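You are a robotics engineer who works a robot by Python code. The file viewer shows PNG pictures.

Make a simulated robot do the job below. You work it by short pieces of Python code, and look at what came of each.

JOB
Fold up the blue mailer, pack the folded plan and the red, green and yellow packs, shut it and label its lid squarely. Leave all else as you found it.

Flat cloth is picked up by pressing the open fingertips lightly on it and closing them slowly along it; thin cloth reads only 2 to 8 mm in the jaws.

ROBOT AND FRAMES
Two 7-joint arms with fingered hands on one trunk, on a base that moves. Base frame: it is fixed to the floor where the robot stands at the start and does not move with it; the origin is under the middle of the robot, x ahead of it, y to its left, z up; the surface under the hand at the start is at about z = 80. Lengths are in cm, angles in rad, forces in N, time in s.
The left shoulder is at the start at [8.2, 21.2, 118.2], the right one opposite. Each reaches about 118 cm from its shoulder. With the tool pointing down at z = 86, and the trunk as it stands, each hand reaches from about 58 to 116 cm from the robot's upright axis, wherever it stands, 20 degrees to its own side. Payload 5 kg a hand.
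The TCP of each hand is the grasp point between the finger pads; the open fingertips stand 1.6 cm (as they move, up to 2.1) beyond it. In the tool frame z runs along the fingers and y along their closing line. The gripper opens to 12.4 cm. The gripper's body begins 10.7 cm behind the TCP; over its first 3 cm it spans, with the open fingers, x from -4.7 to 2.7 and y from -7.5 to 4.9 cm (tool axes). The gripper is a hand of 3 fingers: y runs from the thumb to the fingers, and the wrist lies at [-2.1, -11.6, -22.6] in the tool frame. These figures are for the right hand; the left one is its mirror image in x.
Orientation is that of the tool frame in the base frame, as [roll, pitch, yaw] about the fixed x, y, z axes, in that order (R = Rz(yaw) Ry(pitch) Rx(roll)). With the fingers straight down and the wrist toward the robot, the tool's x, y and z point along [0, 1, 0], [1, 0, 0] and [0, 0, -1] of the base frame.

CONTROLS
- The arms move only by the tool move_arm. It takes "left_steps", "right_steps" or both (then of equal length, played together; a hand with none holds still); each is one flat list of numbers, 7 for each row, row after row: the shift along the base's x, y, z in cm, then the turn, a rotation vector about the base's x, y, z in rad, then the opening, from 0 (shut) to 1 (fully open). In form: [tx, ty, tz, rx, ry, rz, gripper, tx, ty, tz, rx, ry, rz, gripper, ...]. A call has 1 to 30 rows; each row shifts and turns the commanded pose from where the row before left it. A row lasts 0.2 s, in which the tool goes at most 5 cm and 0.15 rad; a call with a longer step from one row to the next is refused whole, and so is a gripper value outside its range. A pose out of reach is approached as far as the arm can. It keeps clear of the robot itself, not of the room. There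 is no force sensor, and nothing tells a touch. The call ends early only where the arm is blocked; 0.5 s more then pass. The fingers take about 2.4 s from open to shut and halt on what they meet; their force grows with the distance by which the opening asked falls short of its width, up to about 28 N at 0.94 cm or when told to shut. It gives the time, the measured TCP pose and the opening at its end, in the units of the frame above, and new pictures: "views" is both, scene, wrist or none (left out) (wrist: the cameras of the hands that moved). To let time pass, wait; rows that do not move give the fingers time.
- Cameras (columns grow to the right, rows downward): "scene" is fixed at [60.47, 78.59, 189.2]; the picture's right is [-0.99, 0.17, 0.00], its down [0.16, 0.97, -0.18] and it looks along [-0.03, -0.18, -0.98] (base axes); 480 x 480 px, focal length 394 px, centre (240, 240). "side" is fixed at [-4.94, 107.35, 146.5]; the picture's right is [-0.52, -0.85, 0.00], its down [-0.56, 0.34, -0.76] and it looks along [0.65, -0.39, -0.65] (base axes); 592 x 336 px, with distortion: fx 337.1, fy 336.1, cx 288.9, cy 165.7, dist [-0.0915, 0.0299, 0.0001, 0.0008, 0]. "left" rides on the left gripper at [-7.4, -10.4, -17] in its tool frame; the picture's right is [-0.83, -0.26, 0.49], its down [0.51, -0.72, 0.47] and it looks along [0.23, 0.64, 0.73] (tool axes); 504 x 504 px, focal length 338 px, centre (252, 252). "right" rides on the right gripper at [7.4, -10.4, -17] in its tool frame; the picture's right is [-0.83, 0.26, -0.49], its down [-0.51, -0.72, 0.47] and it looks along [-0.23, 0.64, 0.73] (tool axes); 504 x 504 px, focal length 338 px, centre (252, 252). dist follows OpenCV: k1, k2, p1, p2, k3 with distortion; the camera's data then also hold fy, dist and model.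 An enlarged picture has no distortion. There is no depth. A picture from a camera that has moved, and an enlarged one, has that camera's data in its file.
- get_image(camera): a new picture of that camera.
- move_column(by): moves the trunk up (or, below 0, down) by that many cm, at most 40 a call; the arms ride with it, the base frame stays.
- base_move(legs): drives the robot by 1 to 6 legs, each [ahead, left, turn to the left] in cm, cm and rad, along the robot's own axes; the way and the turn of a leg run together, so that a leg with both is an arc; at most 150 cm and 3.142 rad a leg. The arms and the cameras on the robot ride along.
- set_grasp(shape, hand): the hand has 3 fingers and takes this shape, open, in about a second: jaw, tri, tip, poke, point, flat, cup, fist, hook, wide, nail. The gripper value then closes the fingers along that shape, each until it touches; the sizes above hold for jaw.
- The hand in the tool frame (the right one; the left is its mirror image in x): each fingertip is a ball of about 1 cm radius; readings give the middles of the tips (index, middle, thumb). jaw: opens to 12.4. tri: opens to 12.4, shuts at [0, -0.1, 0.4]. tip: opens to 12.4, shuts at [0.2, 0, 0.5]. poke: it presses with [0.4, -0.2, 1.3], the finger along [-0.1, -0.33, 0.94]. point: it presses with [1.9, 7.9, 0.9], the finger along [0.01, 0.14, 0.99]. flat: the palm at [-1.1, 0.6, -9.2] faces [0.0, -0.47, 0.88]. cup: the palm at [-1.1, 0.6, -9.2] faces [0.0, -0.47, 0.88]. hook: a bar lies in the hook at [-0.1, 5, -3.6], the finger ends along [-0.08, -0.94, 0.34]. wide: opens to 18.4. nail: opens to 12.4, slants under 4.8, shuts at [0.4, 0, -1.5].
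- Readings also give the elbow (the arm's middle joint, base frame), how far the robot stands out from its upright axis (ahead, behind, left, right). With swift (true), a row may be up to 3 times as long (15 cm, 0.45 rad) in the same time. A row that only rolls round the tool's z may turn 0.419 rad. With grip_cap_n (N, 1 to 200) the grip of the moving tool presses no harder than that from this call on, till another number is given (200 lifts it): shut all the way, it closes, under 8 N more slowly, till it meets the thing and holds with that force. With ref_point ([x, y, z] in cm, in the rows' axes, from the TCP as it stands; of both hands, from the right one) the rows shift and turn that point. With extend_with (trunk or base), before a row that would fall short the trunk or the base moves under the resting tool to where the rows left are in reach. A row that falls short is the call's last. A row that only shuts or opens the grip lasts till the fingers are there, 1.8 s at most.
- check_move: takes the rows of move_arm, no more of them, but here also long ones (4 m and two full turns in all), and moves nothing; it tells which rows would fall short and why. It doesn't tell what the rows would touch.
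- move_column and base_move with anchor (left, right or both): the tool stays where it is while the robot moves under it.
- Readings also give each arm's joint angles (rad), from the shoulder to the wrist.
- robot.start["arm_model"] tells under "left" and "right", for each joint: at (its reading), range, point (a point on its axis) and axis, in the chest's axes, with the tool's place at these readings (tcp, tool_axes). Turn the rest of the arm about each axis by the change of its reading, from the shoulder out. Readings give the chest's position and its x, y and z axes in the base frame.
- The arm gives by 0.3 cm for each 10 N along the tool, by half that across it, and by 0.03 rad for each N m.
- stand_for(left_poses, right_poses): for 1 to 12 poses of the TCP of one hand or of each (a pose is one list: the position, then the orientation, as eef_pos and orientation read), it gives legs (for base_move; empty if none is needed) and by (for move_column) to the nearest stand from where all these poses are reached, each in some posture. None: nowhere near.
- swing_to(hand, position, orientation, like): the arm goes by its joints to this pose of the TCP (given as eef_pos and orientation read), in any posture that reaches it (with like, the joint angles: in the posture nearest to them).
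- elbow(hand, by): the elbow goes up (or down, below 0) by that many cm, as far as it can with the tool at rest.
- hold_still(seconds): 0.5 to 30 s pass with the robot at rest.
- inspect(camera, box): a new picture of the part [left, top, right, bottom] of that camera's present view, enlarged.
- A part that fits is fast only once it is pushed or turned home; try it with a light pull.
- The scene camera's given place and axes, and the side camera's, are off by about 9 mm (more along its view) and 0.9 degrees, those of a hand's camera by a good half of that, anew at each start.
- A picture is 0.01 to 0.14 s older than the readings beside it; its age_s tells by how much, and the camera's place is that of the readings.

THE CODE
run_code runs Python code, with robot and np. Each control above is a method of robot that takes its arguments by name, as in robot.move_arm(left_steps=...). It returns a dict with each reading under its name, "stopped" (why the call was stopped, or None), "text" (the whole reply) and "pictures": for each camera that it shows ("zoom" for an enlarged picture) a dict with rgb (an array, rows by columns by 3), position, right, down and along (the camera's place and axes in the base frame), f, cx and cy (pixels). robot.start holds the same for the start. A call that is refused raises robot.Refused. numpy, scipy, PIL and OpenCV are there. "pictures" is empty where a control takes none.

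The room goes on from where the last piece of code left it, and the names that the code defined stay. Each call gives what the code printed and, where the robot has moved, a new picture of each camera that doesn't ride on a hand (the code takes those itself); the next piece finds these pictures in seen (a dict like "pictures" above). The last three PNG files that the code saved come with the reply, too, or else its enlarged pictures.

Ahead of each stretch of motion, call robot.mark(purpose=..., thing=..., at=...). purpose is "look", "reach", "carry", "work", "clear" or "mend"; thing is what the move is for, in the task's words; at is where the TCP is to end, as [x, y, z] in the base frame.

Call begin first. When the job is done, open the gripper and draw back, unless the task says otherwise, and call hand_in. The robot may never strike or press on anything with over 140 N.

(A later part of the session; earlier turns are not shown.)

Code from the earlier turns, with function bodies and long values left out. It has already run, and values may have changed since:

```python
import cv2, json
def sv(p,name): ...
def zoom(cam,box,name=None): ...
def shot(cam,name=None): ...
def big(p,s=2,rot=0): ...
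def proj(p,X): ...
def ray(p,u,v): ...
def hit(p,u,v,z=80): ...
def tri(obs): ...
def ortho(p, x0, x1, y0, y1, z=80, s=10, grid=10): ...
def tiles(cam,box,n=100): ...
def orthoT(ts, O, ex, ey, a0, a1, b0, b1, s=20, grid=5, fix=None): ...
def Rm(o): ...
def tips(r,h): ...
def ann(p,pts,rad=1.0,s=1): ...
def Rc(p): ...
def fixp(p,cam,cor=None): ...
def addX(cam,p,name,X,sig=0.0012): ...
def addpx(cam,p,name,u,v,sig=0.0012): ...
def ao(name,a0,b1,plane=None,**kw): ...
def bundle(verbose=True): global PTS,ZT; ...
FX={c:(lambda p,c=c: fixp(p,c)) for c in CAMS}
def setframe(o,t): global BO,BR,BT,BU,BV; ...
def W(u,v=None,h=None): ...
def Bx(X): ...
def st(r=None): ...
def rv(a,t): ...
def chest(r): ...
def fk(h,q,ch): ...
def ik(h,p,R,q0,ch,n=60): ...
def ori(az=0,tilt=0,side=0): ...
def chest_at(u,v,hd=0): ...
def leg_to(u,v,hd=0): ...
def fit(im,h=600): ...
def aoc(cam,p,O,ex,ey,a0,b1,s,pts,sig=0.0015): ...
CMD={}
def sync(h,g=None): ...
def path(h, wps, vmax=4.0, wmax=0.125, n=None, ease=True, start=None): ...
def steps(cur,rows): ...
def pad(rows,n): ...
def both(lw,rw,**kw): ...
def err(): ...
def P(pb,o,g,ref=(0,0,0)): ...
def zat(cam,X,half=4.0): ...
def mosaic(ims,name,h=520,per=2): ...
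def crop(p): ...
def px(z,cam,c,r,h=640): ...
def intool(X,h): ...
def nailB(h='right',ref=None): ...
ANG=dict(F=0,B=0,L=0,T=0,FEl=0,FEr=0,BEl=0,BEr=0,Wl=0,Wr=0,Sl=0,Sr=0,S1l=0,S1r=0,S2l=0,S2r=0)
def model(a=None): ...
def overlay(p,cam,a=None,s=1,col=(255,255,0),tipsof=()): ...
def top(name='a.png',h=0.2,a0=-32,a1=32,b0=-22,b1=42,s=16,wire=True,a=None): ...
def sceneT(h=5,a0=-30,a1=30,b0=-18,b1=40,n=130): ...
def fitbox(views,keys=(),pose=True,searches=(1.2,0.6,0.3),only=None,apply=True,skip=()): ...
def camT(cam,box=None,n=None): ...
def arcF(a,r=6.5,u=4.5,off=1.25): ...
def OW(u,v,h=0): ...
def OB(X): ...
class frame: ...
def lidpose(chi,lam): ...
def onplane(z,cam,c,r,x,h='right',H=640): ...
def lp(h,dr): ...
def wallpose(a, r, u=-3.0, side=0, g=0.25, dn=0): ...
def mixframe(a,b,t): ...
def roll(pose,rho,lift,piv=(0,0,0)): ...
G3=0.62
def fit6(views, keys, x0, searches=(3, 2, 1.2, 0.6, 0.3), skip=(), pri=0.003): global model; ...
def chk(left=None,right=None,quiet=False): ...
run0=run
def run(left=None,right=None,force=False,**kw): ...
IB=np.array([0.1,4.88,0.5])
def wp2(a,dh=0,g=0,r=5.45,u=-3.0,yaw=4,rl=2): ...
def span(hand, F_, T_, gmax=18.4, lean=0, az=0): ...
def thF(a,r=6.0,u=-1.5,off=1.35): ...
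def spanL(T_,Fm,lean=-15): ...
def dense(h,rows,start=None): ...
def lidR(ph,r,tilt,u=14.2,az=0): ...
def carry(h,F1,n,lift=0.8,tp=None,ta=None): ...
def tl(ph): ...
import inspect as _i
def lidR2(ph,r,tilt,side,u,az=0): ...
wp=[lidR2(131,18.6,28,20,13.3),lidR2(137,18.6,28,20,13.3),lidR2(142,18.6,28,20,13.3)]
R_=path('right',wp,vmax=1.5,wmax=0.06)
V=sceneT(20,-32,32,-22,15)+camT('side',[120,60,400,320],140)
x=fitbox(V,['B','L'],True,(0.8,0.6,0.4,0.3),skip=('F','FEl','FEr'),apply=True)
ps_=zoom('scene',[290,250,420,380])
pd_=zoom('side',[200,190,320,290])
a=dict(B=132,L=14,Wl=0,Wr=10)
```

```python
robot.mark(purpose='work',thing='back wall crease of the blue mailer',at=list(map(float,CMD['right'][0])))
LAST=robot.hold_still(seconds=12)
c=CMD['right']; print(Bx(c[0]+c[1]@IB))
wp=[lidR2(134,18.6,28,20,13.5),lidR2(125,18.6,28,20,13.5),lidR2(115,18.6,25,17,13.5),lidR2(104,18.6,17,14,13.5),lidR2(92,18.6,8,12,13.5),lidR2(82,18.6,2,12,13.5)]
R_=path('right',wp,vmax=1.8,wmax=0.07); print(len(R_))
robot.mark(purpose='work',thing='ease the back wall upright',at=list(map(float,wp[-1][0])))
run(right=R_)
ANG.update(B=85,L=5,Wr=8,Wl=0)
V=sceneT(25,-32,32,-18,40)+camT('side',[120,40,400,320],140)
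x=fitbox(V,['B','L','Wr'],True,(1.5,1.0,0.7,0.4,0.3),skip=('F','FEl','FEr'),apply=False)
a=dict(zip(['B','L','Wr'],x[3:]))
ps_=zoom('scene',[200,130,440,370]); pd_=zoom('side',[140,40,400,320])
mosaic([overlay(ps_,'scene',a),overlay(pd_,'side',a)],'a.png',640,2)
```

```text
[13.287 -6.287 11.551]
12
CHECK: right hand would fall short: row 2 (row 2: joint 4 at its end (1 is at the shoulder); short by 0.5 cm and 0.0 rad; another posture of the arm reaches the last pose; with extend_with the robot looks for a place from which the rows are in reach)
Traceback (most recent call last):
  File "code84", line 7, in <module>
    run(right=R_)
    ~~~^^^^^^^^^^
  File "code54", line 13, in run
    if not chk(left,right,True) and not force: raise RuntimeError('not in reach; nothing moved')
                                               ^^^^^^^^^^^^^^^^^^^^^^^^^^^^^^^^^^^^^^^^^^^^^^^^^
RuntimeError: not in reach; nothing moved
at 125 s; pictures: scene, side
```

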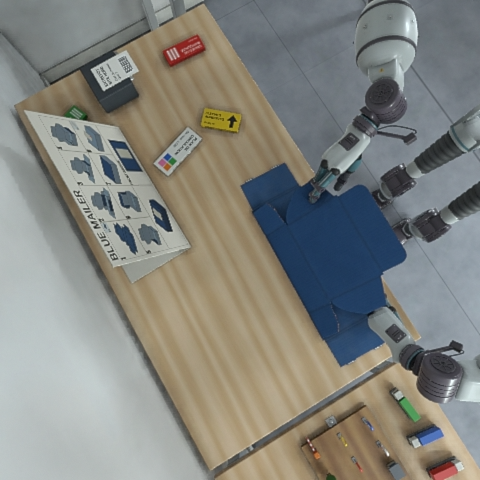

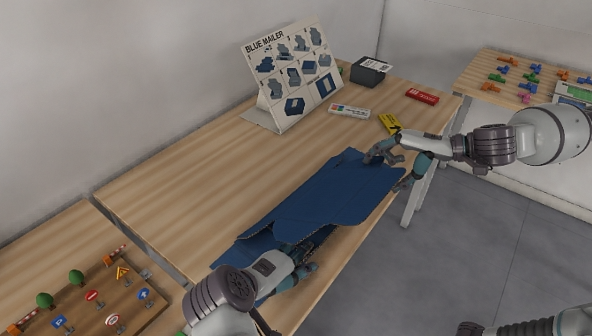

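```python
wp=[lidR2(134,18.6,28,23,13.5),lidR2(125,18.6,28,24,13.5),lidR2(115,18.6,25,22,13.5),lidR2(104,18.6,17,18,13.5),lidR2(92,18.6,8,15,13.5),lidR2(82,18.6,2,14,13.5)]
R_=path('right',wp,vmax=1.8,wmax=0.07); print(len(R_))
robot.mark(purpose='work',thing='ease the back wall upright',at=list(map(float,wp[-1][0])))
run(right=R_)
ANG.update(B=85,L=5,Wr=8,Wl=0)
V=sceneT(25,-32,32,-18,40)+camT('side',[120,40,400,320],140)
x=fitbox(V,['B','L','Wr'],True,(1.5,1.0,0.7,0.4,0.3),skip=('F','FEl','FEr'),apply=False)
a=dict(zip(['B','L','Wr'],x[3:]))
ps_=zoom('scene',[200,130,440,370]); pd_=zoom('side',[140,40,400,320])
mosaic([overlay(ps_,'scene',a),overlay(pd_,'side',a)],'a.png',640,2)
```

```text
13
fit n 509 med 0.07 d [0.102 0.128 0.193] {'B': (np.float64(83.5), np.float64(0.1)), 'L': (np.float64(9.1), np.float64(0.2)), 'Wr': (np.float64(6.0), np.float64(0.8))} sd [0.018 0.01  0.037]
at 128 s; pictures: scene, side, a.png
```

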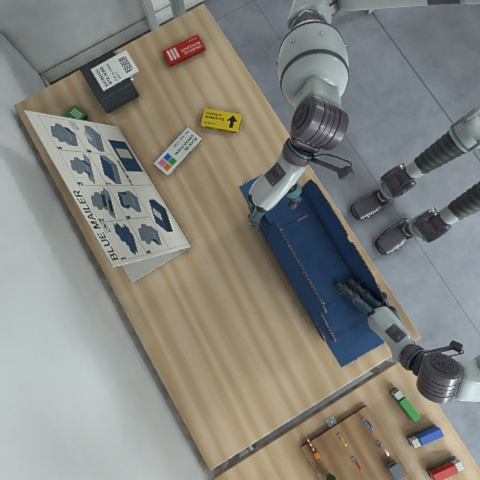

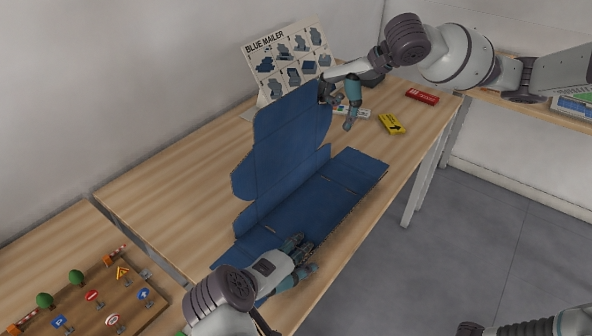

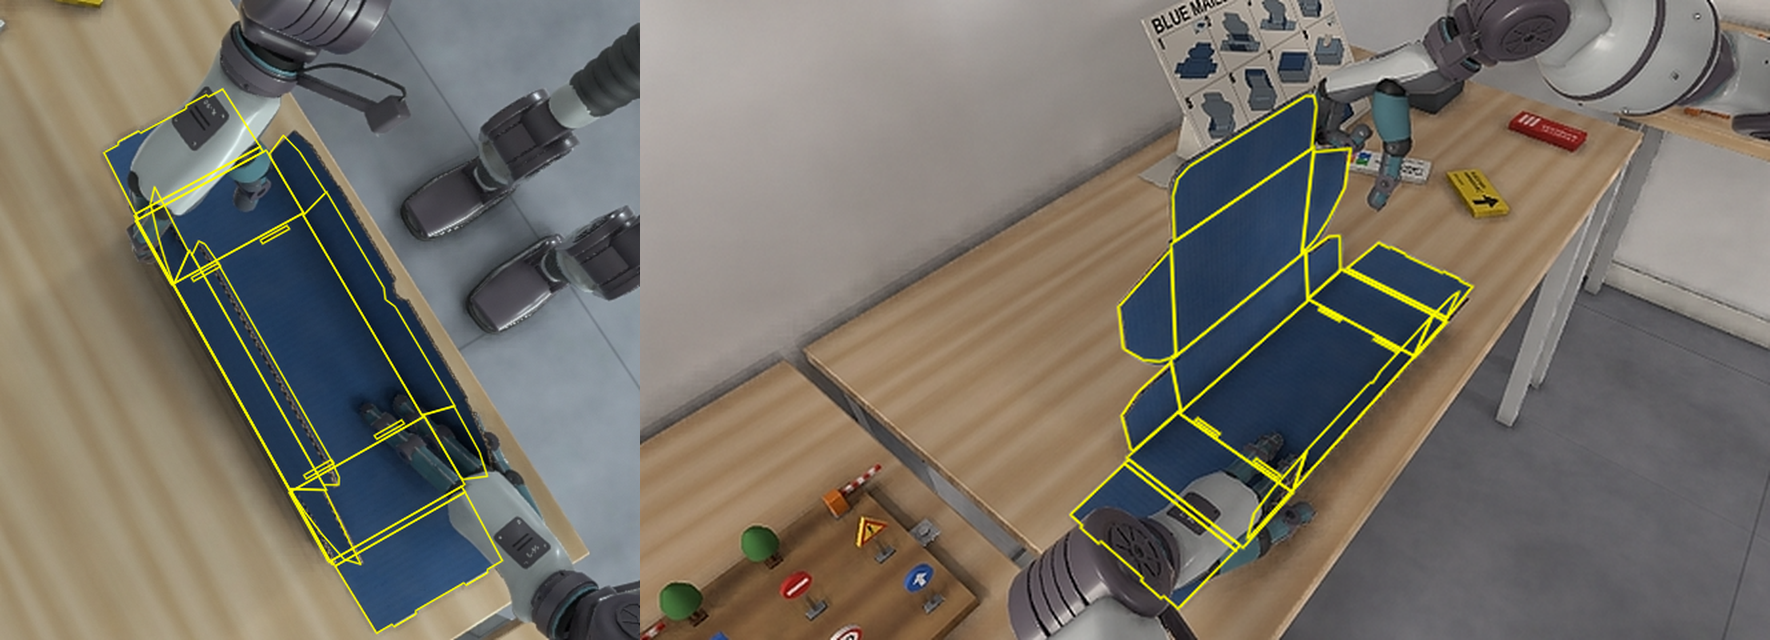

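```python
o=W(x[0],x[1],0); setframe(o,BT+np.radians(x[2])); BO[2]=79.9; ANG.update(a)
pl_=shot('left'); pr_=shot('right')
ps_=zoom('scene',[320,255,420,355]); pd_=zoom('side',[235,220,335,320])
mosaic([pl_['rgb'],pr_['rgb'],ps_['rgb'],pd_['rgb']],'a.png',700,2)
print(Bx(tips(LAST,'left')))
for n,X in dict(sh=None).items(): pass
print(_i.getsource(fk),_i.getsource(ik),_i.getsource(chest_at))
```

```text
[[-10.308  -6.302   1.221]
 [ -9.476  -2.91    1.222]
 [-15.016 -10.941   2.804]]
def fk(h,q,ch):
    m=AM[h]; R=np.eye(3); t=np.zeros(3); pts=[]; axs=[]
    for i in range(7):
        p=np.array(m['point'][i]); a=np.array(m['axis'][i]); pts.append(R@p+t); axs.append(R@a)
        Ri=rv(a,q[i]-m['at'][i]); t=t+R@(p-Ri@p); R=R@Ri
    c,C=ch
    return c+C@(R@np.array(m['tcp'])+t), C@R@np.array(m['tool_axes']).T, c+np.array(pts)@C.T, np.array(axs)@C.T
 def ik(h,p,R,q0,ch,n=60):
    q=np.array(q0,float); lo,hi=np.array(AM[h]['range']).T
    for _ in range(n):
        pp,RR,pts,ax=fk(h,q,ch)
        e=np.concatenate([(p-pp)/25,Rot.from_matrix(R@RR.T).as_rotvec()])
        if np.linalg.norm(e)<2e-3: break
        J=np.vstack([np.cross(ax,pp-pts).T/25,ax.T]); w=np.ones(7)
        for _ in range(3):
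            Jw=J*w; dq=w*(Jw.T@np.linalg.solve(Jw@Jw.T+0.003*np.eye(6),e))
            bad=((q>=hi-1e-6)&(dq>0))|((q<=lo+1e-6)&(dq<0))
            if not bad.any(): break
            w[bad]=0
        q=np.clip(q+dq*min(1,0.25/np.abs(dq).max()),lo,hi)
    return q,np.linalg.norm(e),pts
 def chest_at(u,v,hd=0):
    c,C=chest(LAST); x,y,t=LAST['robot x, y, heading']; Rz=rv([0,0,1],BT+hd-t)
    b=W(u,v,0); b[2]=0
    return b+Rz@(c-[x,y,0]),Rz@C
at 128 s; pictures: a.png
```

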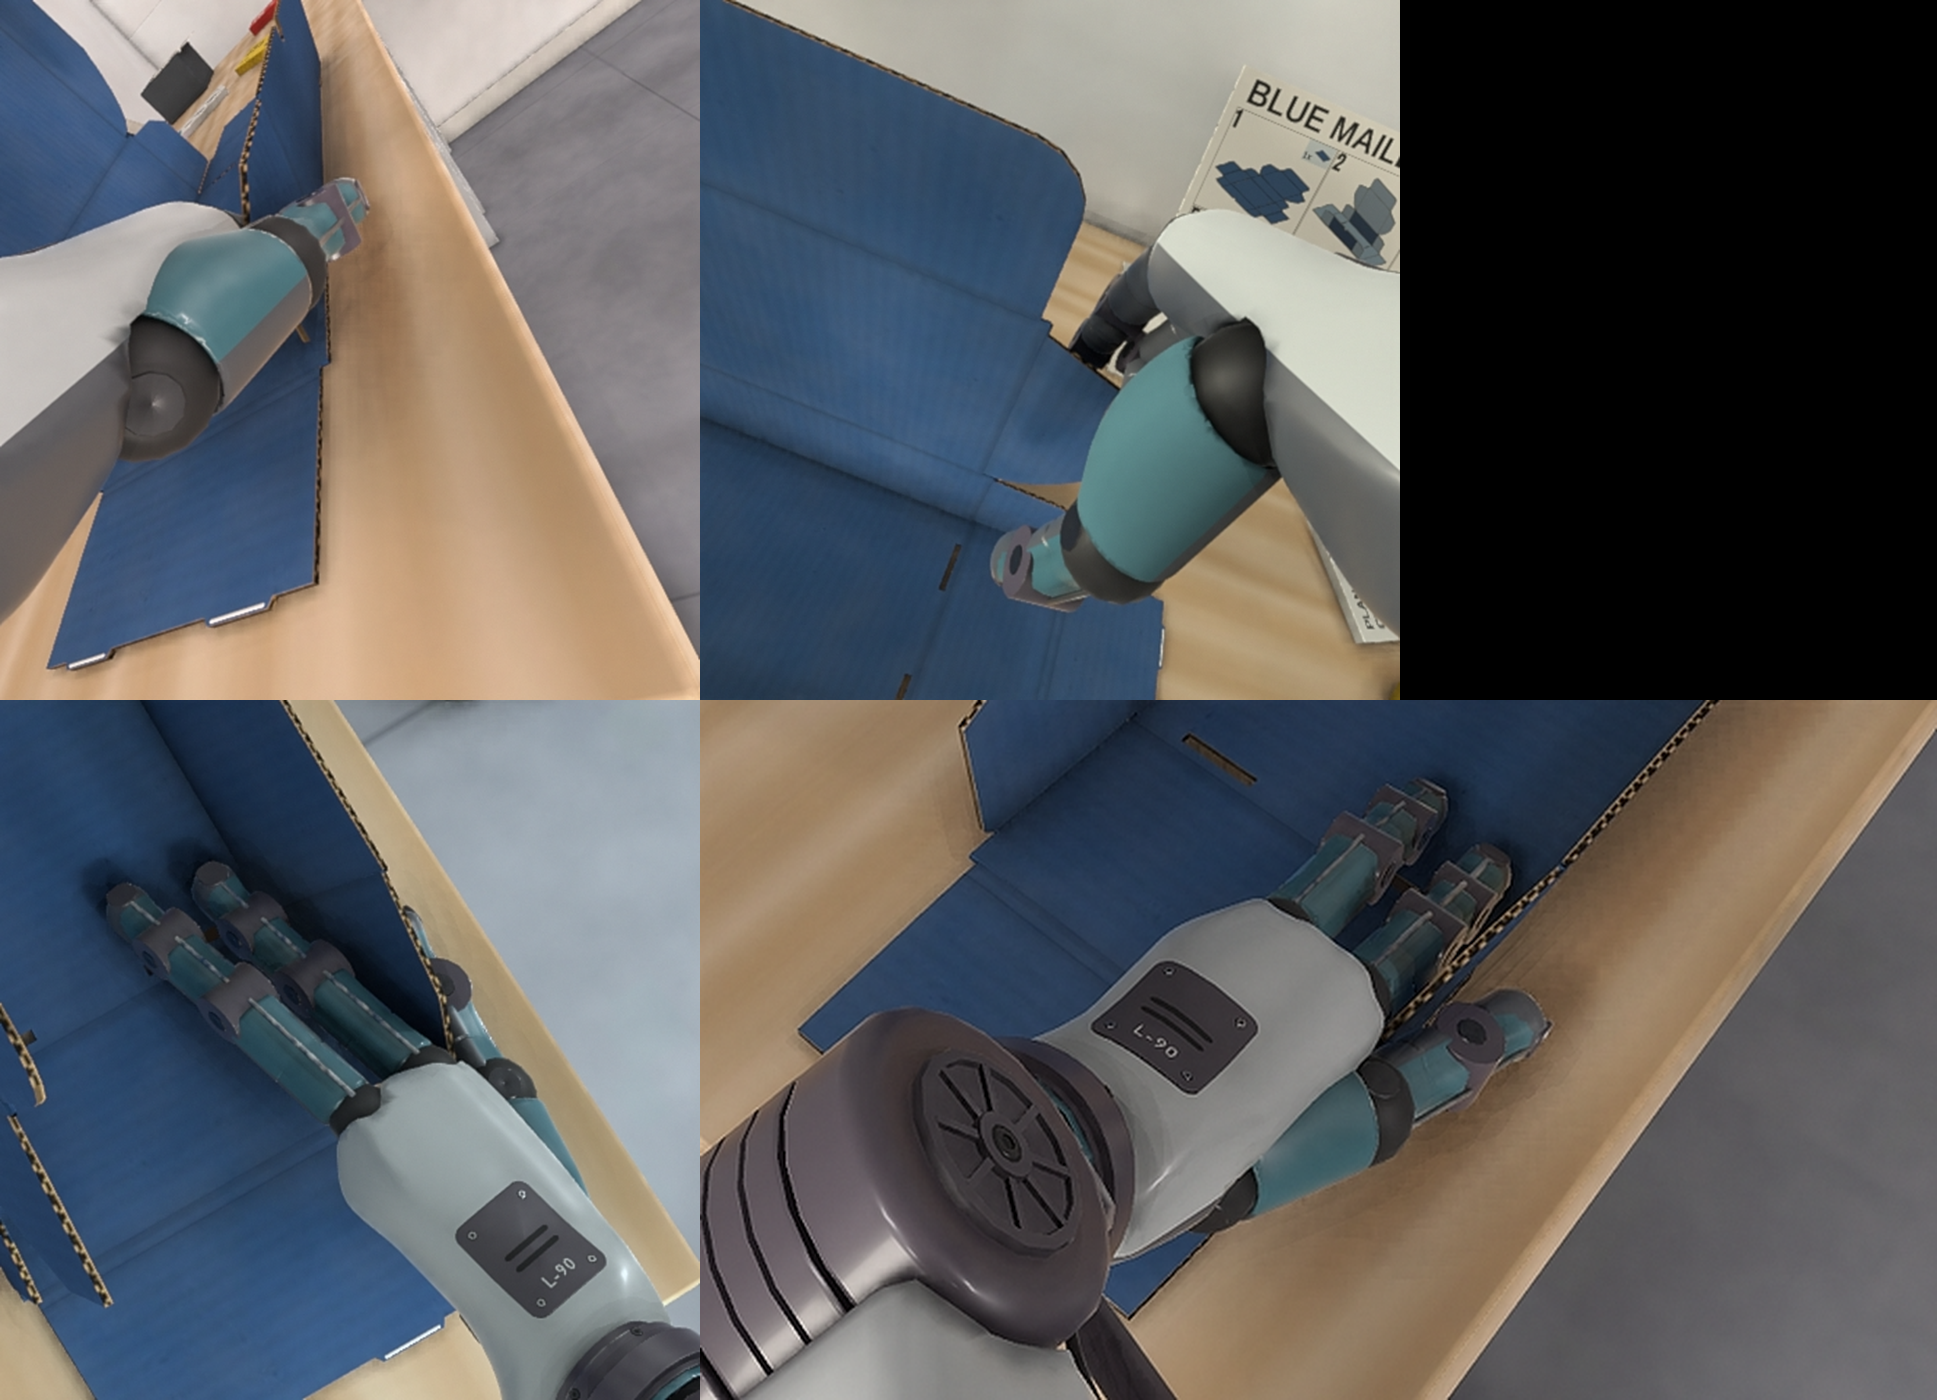

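```python
l=CMD['left']; r=CMD['right']
def sh(c,du,dv,dh,g=None): return (c[0]+BR@np.array([du,dv,dh],float),c[1],c[2] if g is None else g)
lw=[sh(l,0,-0.1,1.2),sh(l,-0.2,-0.7,3.5),sh(l,-0.6,-1.3,8.5),P((-12,-8,12),(-60,8,-3),1.0),P((-5,-10,14),(0,6,-20),1.0)]
rw=[sh(r,0.3,0.3,0),sh(r,2,0.5,0),sh(r,7,0.3,-0.5),P((24.5,3.5,16.5),(10,6,15),G3),P((26,1.5,13),(22,8,15),G3)]
L1=path('left',lw[:3],vmax=1.8); L2=path('left',lw[3:],start=lw[2]); 
L_=path('left',lw[:2],vmax=1.2,ease=False)+path('left',lw[2:],start=lw[1],ease=False,vmax=3)
R_=path('right',rw,n=len(L_))
print(len(L_),len(R_),chk(L_,R_))
```

```text
CHECK: every row is in reach
18 18 True
at 128 s; pictures: scene, side
```

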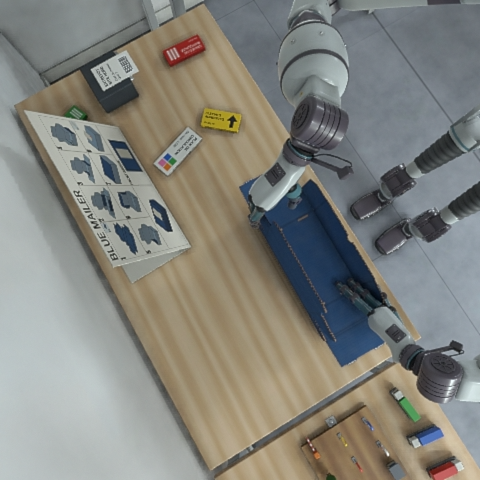

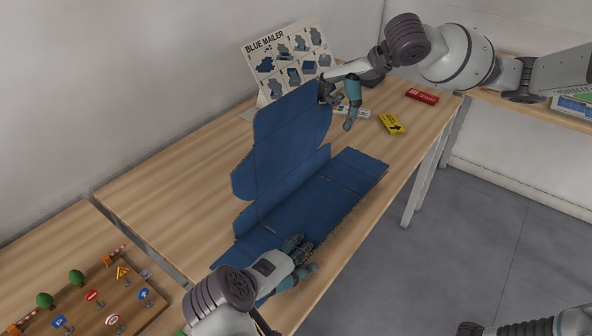

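```python
robot.mark(purpose='reach',thing='front wall (left hand) and right ears (right hand) of the blue mailer',at=list(map(float,rw[-1][0])))
run(left=L_,right=R_)
for h in('left','right'):
    LAST=robot.set_grasp(shape='wide',hand=h); CMD[h]=(CMD[h][0],CMD[h][1],1.0)
print(LAST['left_fingertips'],LAST['right_fingertips'])
ANG.update(F=77,FEl=5)
V=sceneT(25,-32,32,-18,20)+camT('side',[120,40,400,320],140)+camT('left')+camT('right')
x=fitbox(V,['F','B','L','Wr','FEl','FEr'],True,(1.2,0.8,0.5,0.3),apply=True)
ps_=zoom('scene',[200,130,440,370]); pd_=zoom('side',[140,40,400,320]); pl_=shot('left'); pr_=shot('right')
mosaic([overlay(ps_,'scene'),overlay(pd_,'side'),overlay(pl_,'left'),overlay(pr_,'right')],'a.png',640,2)
```

```text
[[-0.92, 10.1, -1.87], [1.62, 10.25, -1.83], [0.09, -10.27, -1.93]] [[0.79, 10.01, -1.8], [-1.56, 9.68, -1.61], [-0.21, -10.08, -1.66]]
fit n 644 med 0.096 d [-0.055  0.141 -0.989] {'F': (np.float64(70.8), np.float64(0.2)), 'B': (np.float64(77.3), np.float64(0.3)), 'L': (np.float64(29.1), np.float64(0.5)), 'Wr': (np.float64(-16.2), np.float64(1.0)), 'FEl': (np.float64(-0.7), np.float64(0.6)), 'FEr': (np.float64(-1.9), np.float64(0.4))} sd [0.013 0.018 0.036]
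at 135 s; pictures: scene, side, a.png
```

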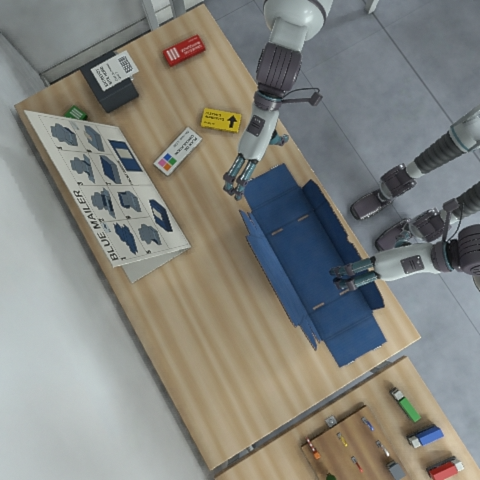

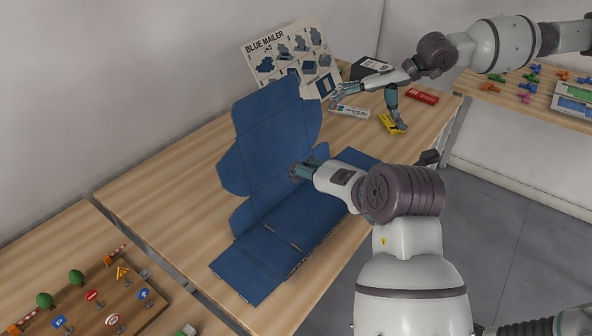

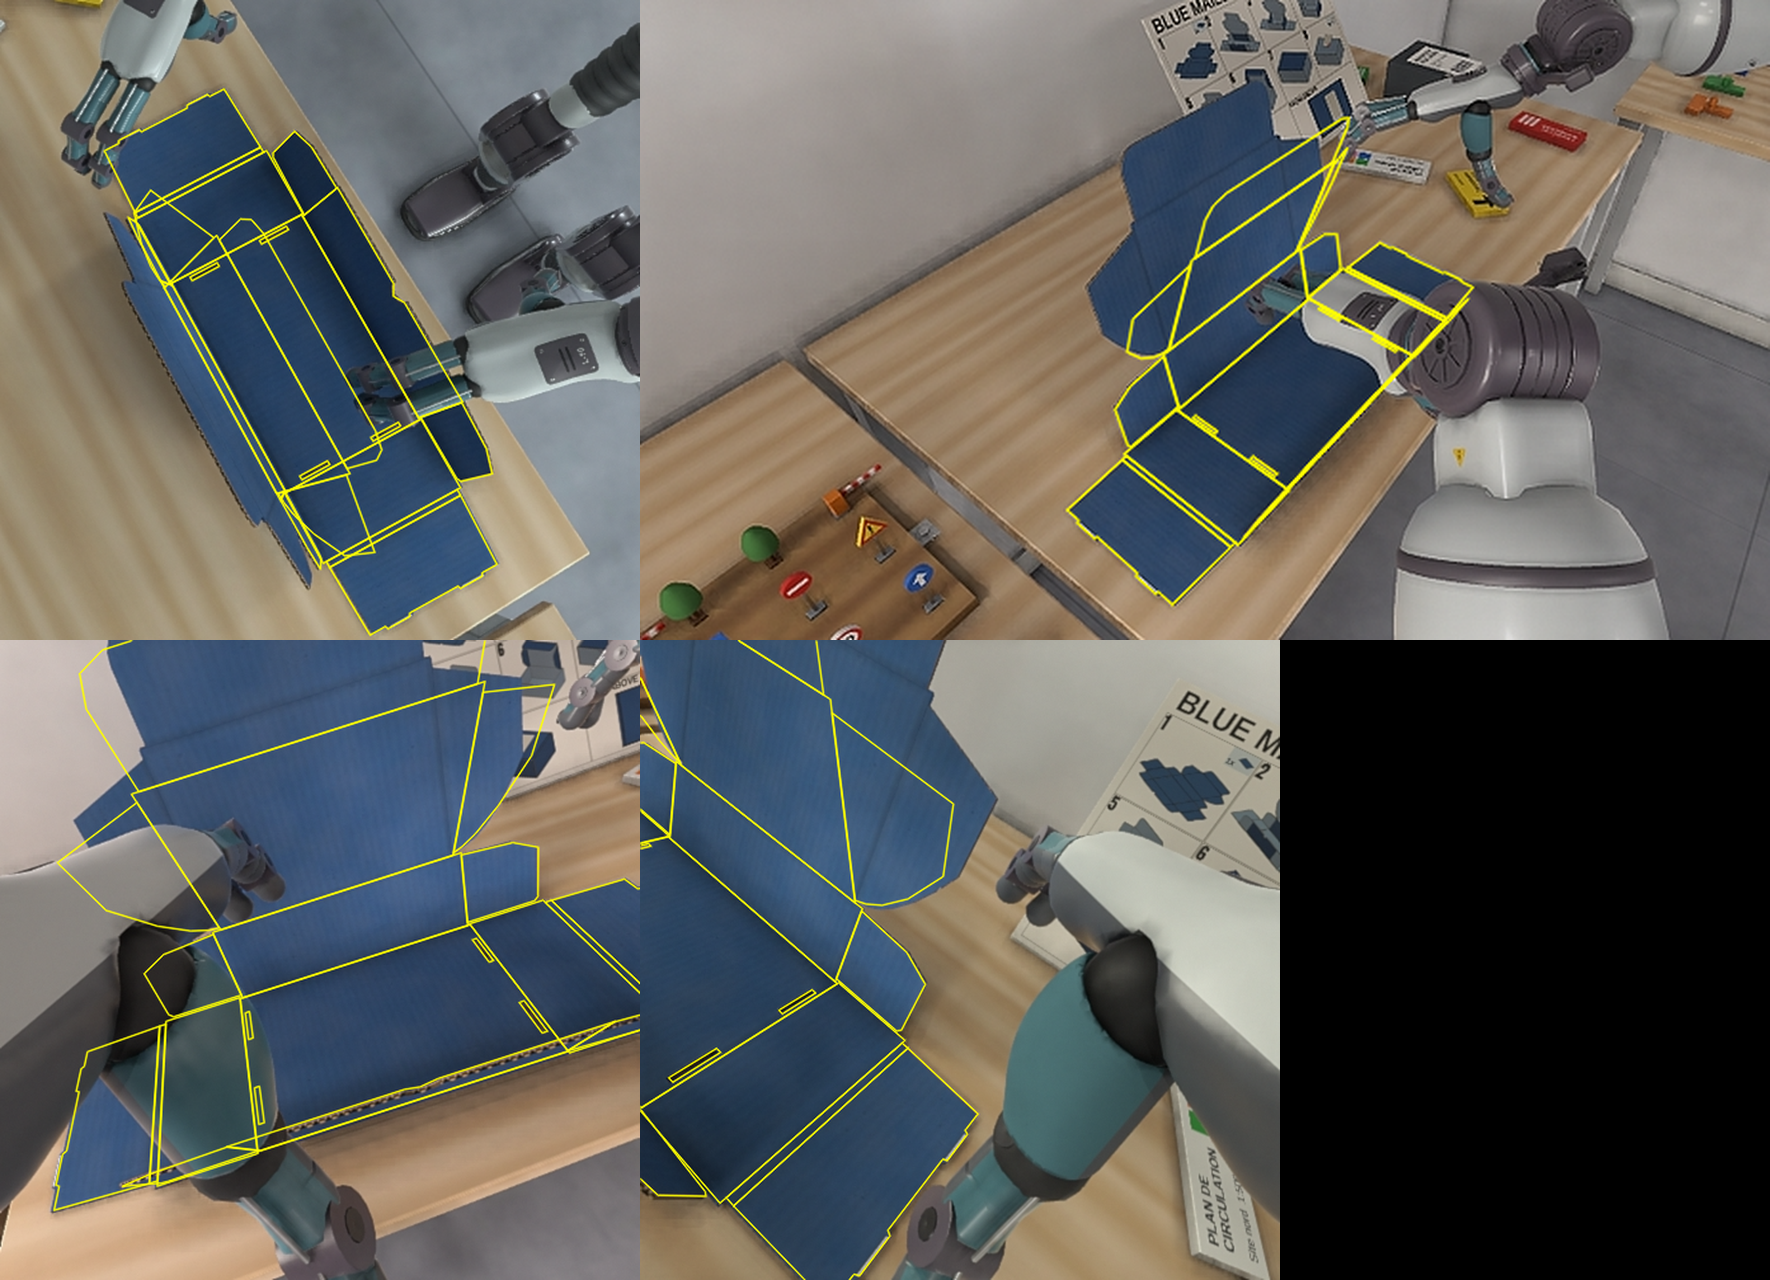

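```python
ANG.update(L=4,Wr=4,FEl=0,FEr=0)
x=fitbox(V,['F','B','L','Wr','Wl','FEl','FEr','BEr'],True,(0.8,0.5,0.3),apply=True)
mosaic([overlay(ps_,'scene'),overlay(pd_,'side'),overlay(pl_,'left'),overlay(pr_,'right')],'a.png',560,2)
print(OB(BO),np.degrees(BT))
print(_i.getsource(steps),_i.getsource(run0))
```

```text
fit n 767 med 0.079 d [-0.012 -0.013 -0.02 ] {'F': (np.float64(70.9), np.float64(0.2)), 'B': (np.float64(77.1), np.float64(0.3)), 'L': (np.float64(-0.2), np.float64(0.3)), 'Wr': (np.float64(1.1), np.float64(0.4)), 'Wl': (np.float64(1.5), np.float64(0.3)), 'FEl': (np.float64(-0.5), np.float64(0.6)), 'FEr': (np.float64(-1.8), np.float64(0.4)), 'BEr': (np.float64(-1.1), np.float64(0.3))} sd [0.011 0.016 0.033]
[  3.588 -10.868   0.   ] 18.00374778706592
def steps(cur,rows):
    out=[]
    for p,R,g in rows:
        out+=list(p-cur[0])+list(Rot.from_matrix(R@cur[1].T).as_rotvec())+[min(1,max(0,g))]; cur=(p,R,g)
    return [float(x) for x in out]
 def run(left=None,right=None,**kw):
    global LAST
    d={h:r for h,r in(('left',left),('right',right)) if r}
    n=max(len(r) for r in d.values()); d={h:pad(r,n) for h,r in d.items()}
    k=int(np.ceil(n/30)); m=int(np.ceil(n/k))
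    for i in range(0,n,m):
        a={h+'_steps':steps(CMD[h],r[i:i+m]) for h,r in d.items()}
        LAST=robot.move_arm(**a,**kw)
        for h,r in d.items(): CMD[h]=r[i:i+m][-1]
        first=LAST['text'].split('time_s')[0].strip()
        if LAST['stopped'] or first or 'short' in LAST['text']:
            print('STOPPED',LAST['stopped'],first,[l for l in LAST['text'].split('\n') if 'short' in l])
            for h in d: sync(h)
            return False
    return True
at 135 s; pictures: a.png
```

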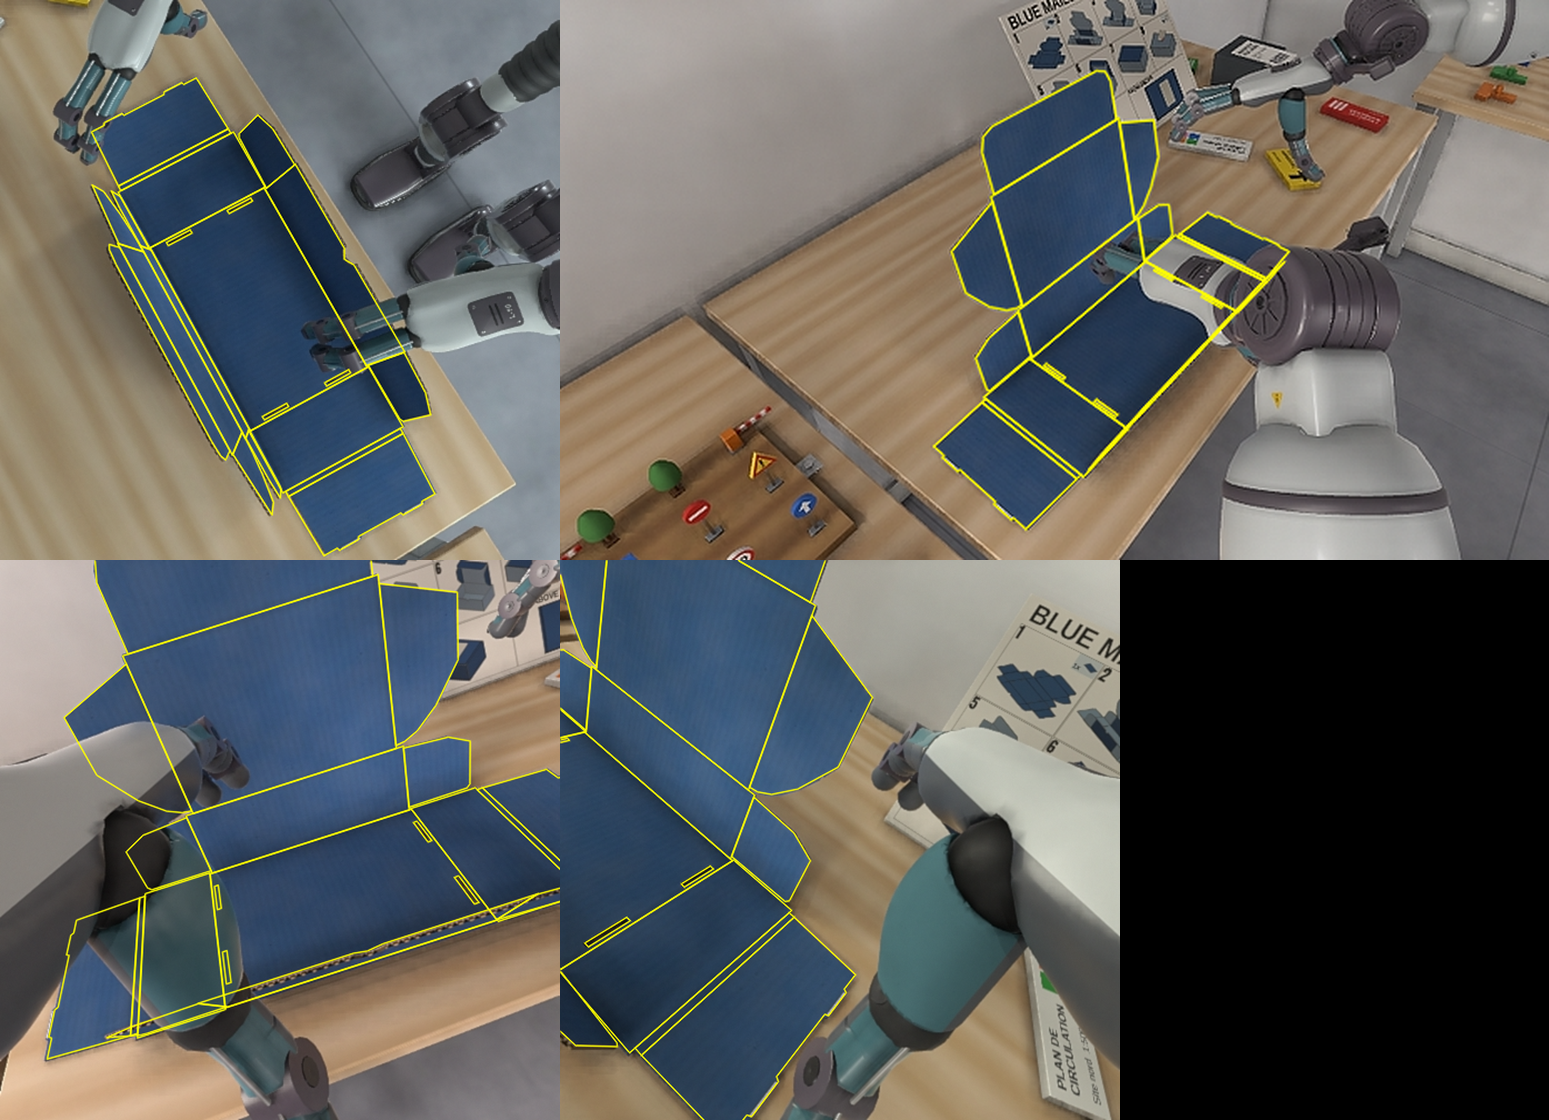

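```python
def spanI(hand,I_,T_,lean=0,gmax=18.4):
    I_=np.array(I_,float); F_=I_.copy(); s=0.85 if hand=='right' else -0.85
    for _ in range(4):
        p=span(hand,F_,T_,gmax,lean); F_=I_-s*(BR.T@p[1])[:,0]
    return p
def wideI(hand,I_,o,g=1.0):
    gap=18.4*g; zt=np.interp(gap,[0,12.4,14.4,16.4,18.4],[0.42,0.35,-0.1,-0.8,-1.85])
    return P(I_,o,g,((0.85 if hand=='right' else -0.85),gap/2+0.97,zt))
def balls(hand,p,gmax=18.4):
    gap=gmax*p[2]; zt=np.interp(gap,[0,12.4,14.4,16.4,18.4],[0.42,0.35,-0.1,-0.8,-1.85]); s=1 if hand=='right' else -1
    return Bx(p[0]+np.array([[s*.85,gap/2+.97,zt],[-s*1.6,gap/2+1,zt],[0,-gap/2-1.07,zt]])@p[1].T)
def earpt(wall,sg,e,r,s,A,off=1.1):
    A=np.radians(A); e=np.radians(e); k=1 if wall=='B' else -1
    w=np.array([0,k*np.cos(A),np.sin(A)]); n=np.array([0,-k*np.sin(A),np.cos(A)]); u=np.array([sg,0,0.])
    return np.array([sg*12.03,k*7.88,0.1])+s*w+r*(np.cos(e)*u+np.sin(e)*n)+off*(np.sin(e)*u-np.cos(e)*n)
lw=[wallpose(78,12,-3,-20,0.45),wallpose(75,9,-3,-20,0.25),wallpose(75,5.5,-3,-20,0.2)]
L_=path('left',lw,n=9); 
rw=[wideI('right',(22,13.2,10),(22,6,15)),wideI('right',(20,13.3,6),(22,5,15)),wideI('right',(17.5,13.2,4.8),(22,5,15))]
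R_=path('right',rw,n=9)
print(balls('right',CMD['right']),balls('right',rw[-1]),balls('left',lw[-1]))
chk(L_,R_)
```

```text
[[21.897 10.709 16.403]
 [24.029 11.743 15.779]
 [30.552 -7.573 13.34 ]] [[17.5   13.2    4.8  ]
 [19.662 14.165  4.171]
 [25.882 -5.354  2.799]] [[ -2.065  -6.567   6.058]
 [ -4.367  -6.322   5.257]
 [ -2.863 -12.017   4.297]]
CHECK: every row is in reach
at 135 s; pictures: scene, side
```

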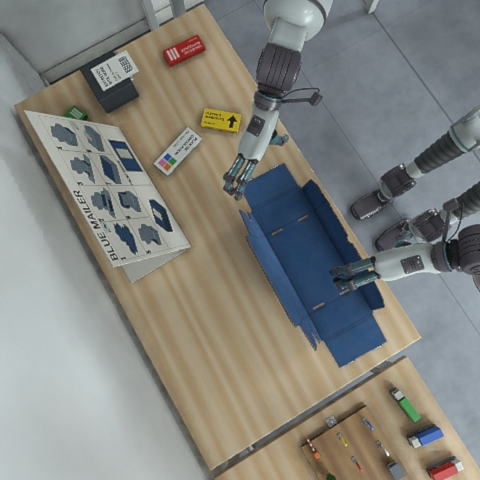

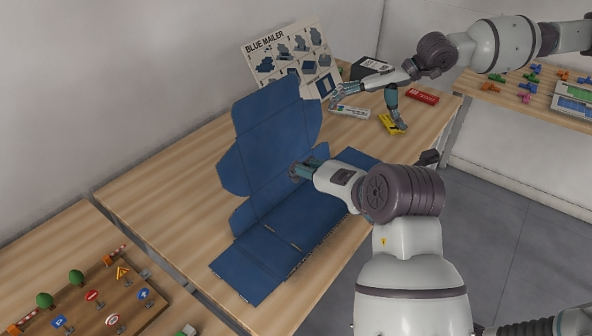

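```python
L_=path('left',lw,n=11); R_=path('right',rw,n=11)
robot.mark(purpose='reach',thing='front wall (left hand) and right ears (right hand) of the blue mailer',at=list(map(float,rw[-1][0])))
run(left=L_,right=R_)
robot.mark(purpose='work',thing='hold the front wall upright',at=list(map(float,wallpose(90,5.5,-3,-20,0)[0])))
run(left=[wallpose(75,5.5,-3,-20,0)])
print(LAST['left_finger_gap'])
run(left=[wallpose(a_,5.5,-3,-20,0) for a_ in(78,83,88,90)])
def look(keys=(),s=(1.0,0.7,0.4,0.3),cams=('left','right'),apply=True,pose=True,name='a.png',h=560,sb=[200,130,440,370],db=[140,40,400,320],**kw):
    global V,ps_,pd_,pl_,pr_,x
    if keys or pose:
        V=sceneT(25,-32,32,-18,20)+camT('side',[120,40,400,320],140)
        for c in cams: V+=camT(c)
        x=fitbox(V,list(keys),pose,s,apply=apply,**kw)
    ps_=zoom('scene',sb); pd_=zoom('side',db); pl_=shot('left'); pr_=shot('right')
    mosaic([overlay(ps_,'scene'),overlay(pd_,'side'),overlay(pl_,'left'),overlay(pr_,'right')],name,h,2)
ANG.update(F=84)
look(['F','B','L','BEr','FEr'])
print(Bx(tips(LAST,'right')))
```

```text
0.0
fit n 650 med 0.052 d [ 0.084 -0.076 -0.906] {'F': (np.float64(88.3), np.float64(0.2)), 'B': (np.float64(73.3), np.float64(0.2)), 'L': (np.float64(1.6), np.float64(0.3)), 'BEr': (np.float64(-1.1), np.float64(0.4)), 'FEr': (np.float64(-1.4), np.float64(0.3))} sd [0.012 0.01  0.028]
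[[17.263 13.603  4.958]
 [19.433 14.65   4.209]
 [26.049 -4.746  2.955]]
at 140 s; pictures: scene, side, a.png
```

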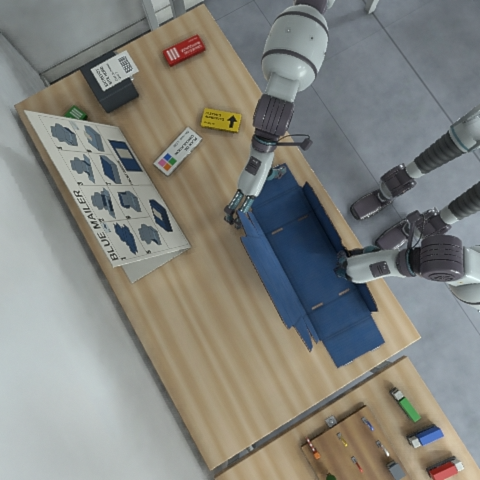

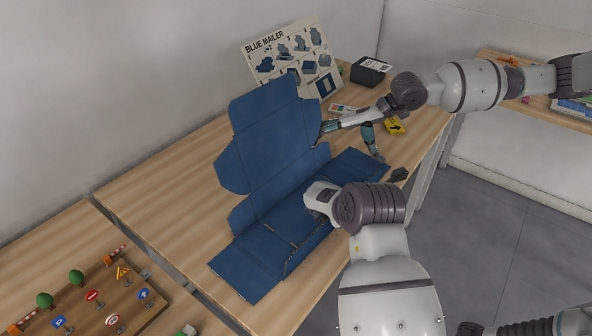

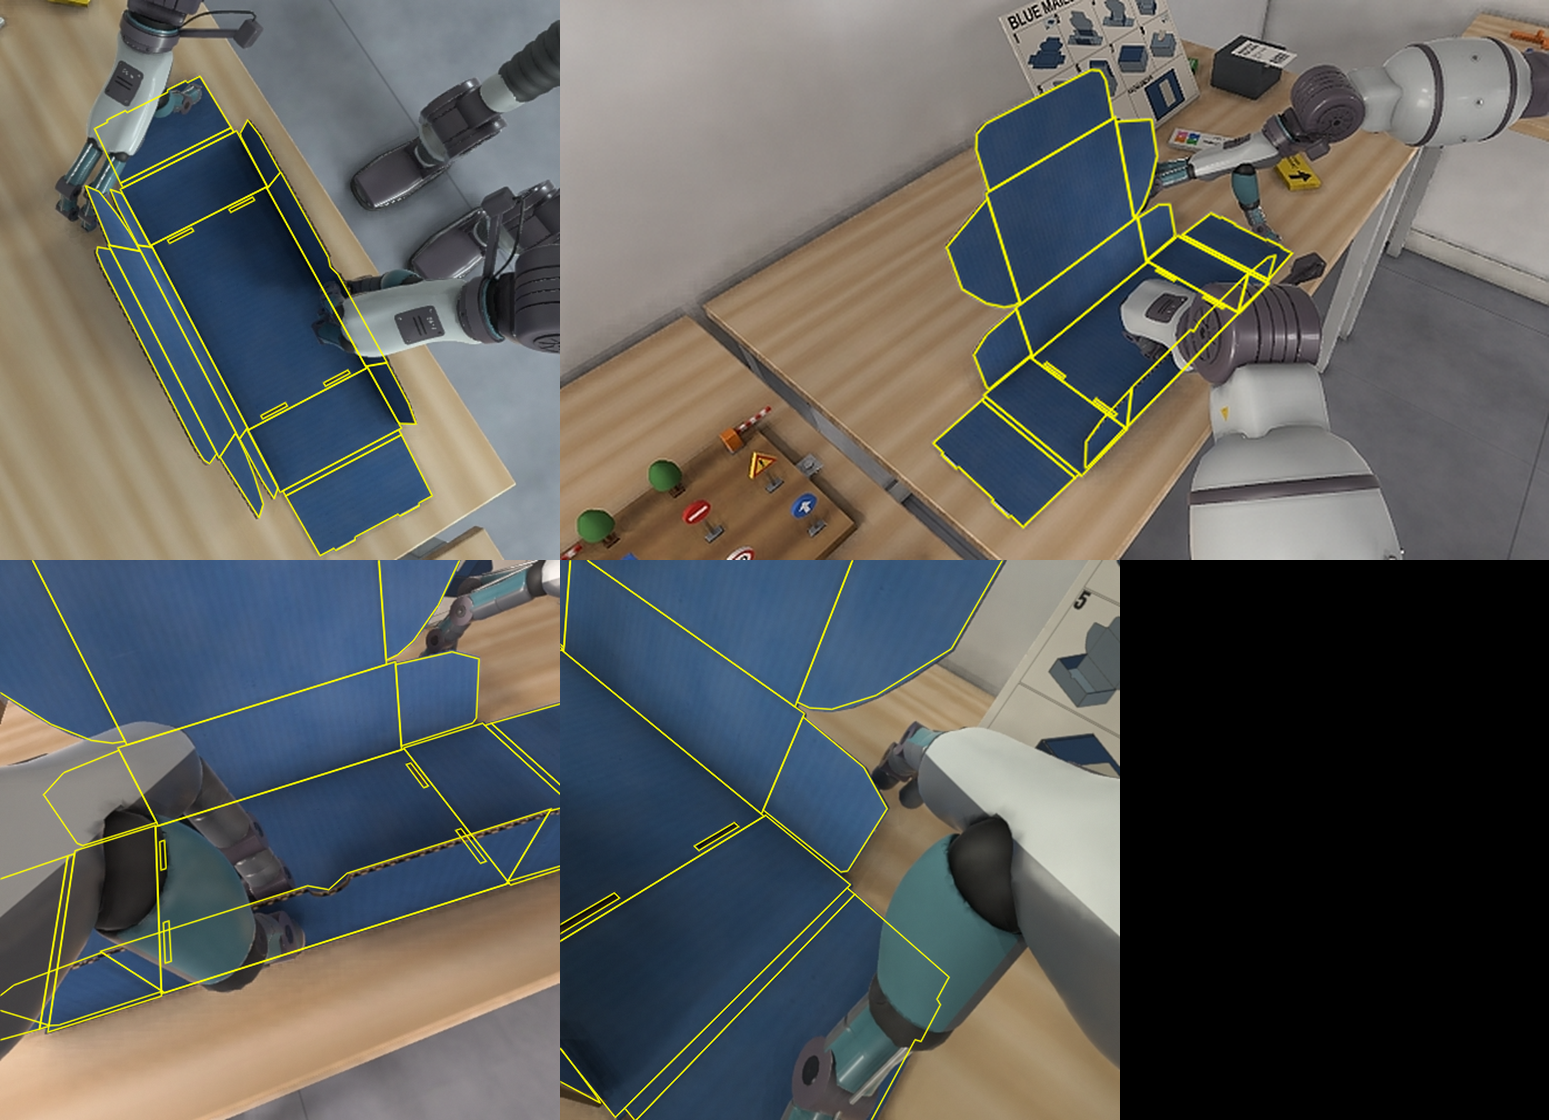

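```python
def toolortho(h,cam,x0,y0=-14,y1=14,z0=-18,z1=3,s=30):
    p=np.array(LAST[h+'_eef_pos']); R=Rm(LAST[h+'_orientation'])
    cs=np.array([p+R@[x0,y,z] for y in(y0,y1) for z in(z0,z1)]); q=fixp(shot(cam),cam); uv=proj(q,cs); H,Wd=q['rgb'].shape[:2]
    lo=np.clip(uv.min(0),0,[Wd,H]).astype(int); hi=np.clip(uv.max(0),0,[Wd,H]).astype(int)
    ts=tiles(cam,[lo[0],lo[1],hi[0],hi[1]],130)
    im=np.ascontiguousarray(orthoT(ts,p+R@[x0,0,0],R[:,1],-R[:,2],y0,y1,-z1,-z0,s,fix=FX[cam]))
    for y in range(y0,y1+1,2):
        cv2.line(im,(int((y-y0)*s),0),(int((y-y0)*s),im.shape[0]),(255,255,0) if y%10==0 else (120,120,120),1)
        cv2.putText(im,str(y),(int((y-y0)*s)+2,12),0,0.4,(255,0,0),1)
    for z in range(z0,z1+1,2):
        cv2.line(im,(0,int((z-z0)*s)),(im.shape[1],int((z-z0)*s)),(255,255,0) if z%10==0 else (120,120,120),1)
        cv2.putText(im,str(z),(2,int((z-z0)*s)-2),0,0.4,(255,0,0),1)
    return im
print(FX.keys())
mosaic([toolortho('right','side',0.85),toolortho('right','left',0.85),toolortho('left','right',-0.85),toolortho('left','side',1.6)],'a.png',630,2)
```

```text
dict_keys(['scene', 'side', 'left', 'right'])
at 140 s; pictures: a.png
```

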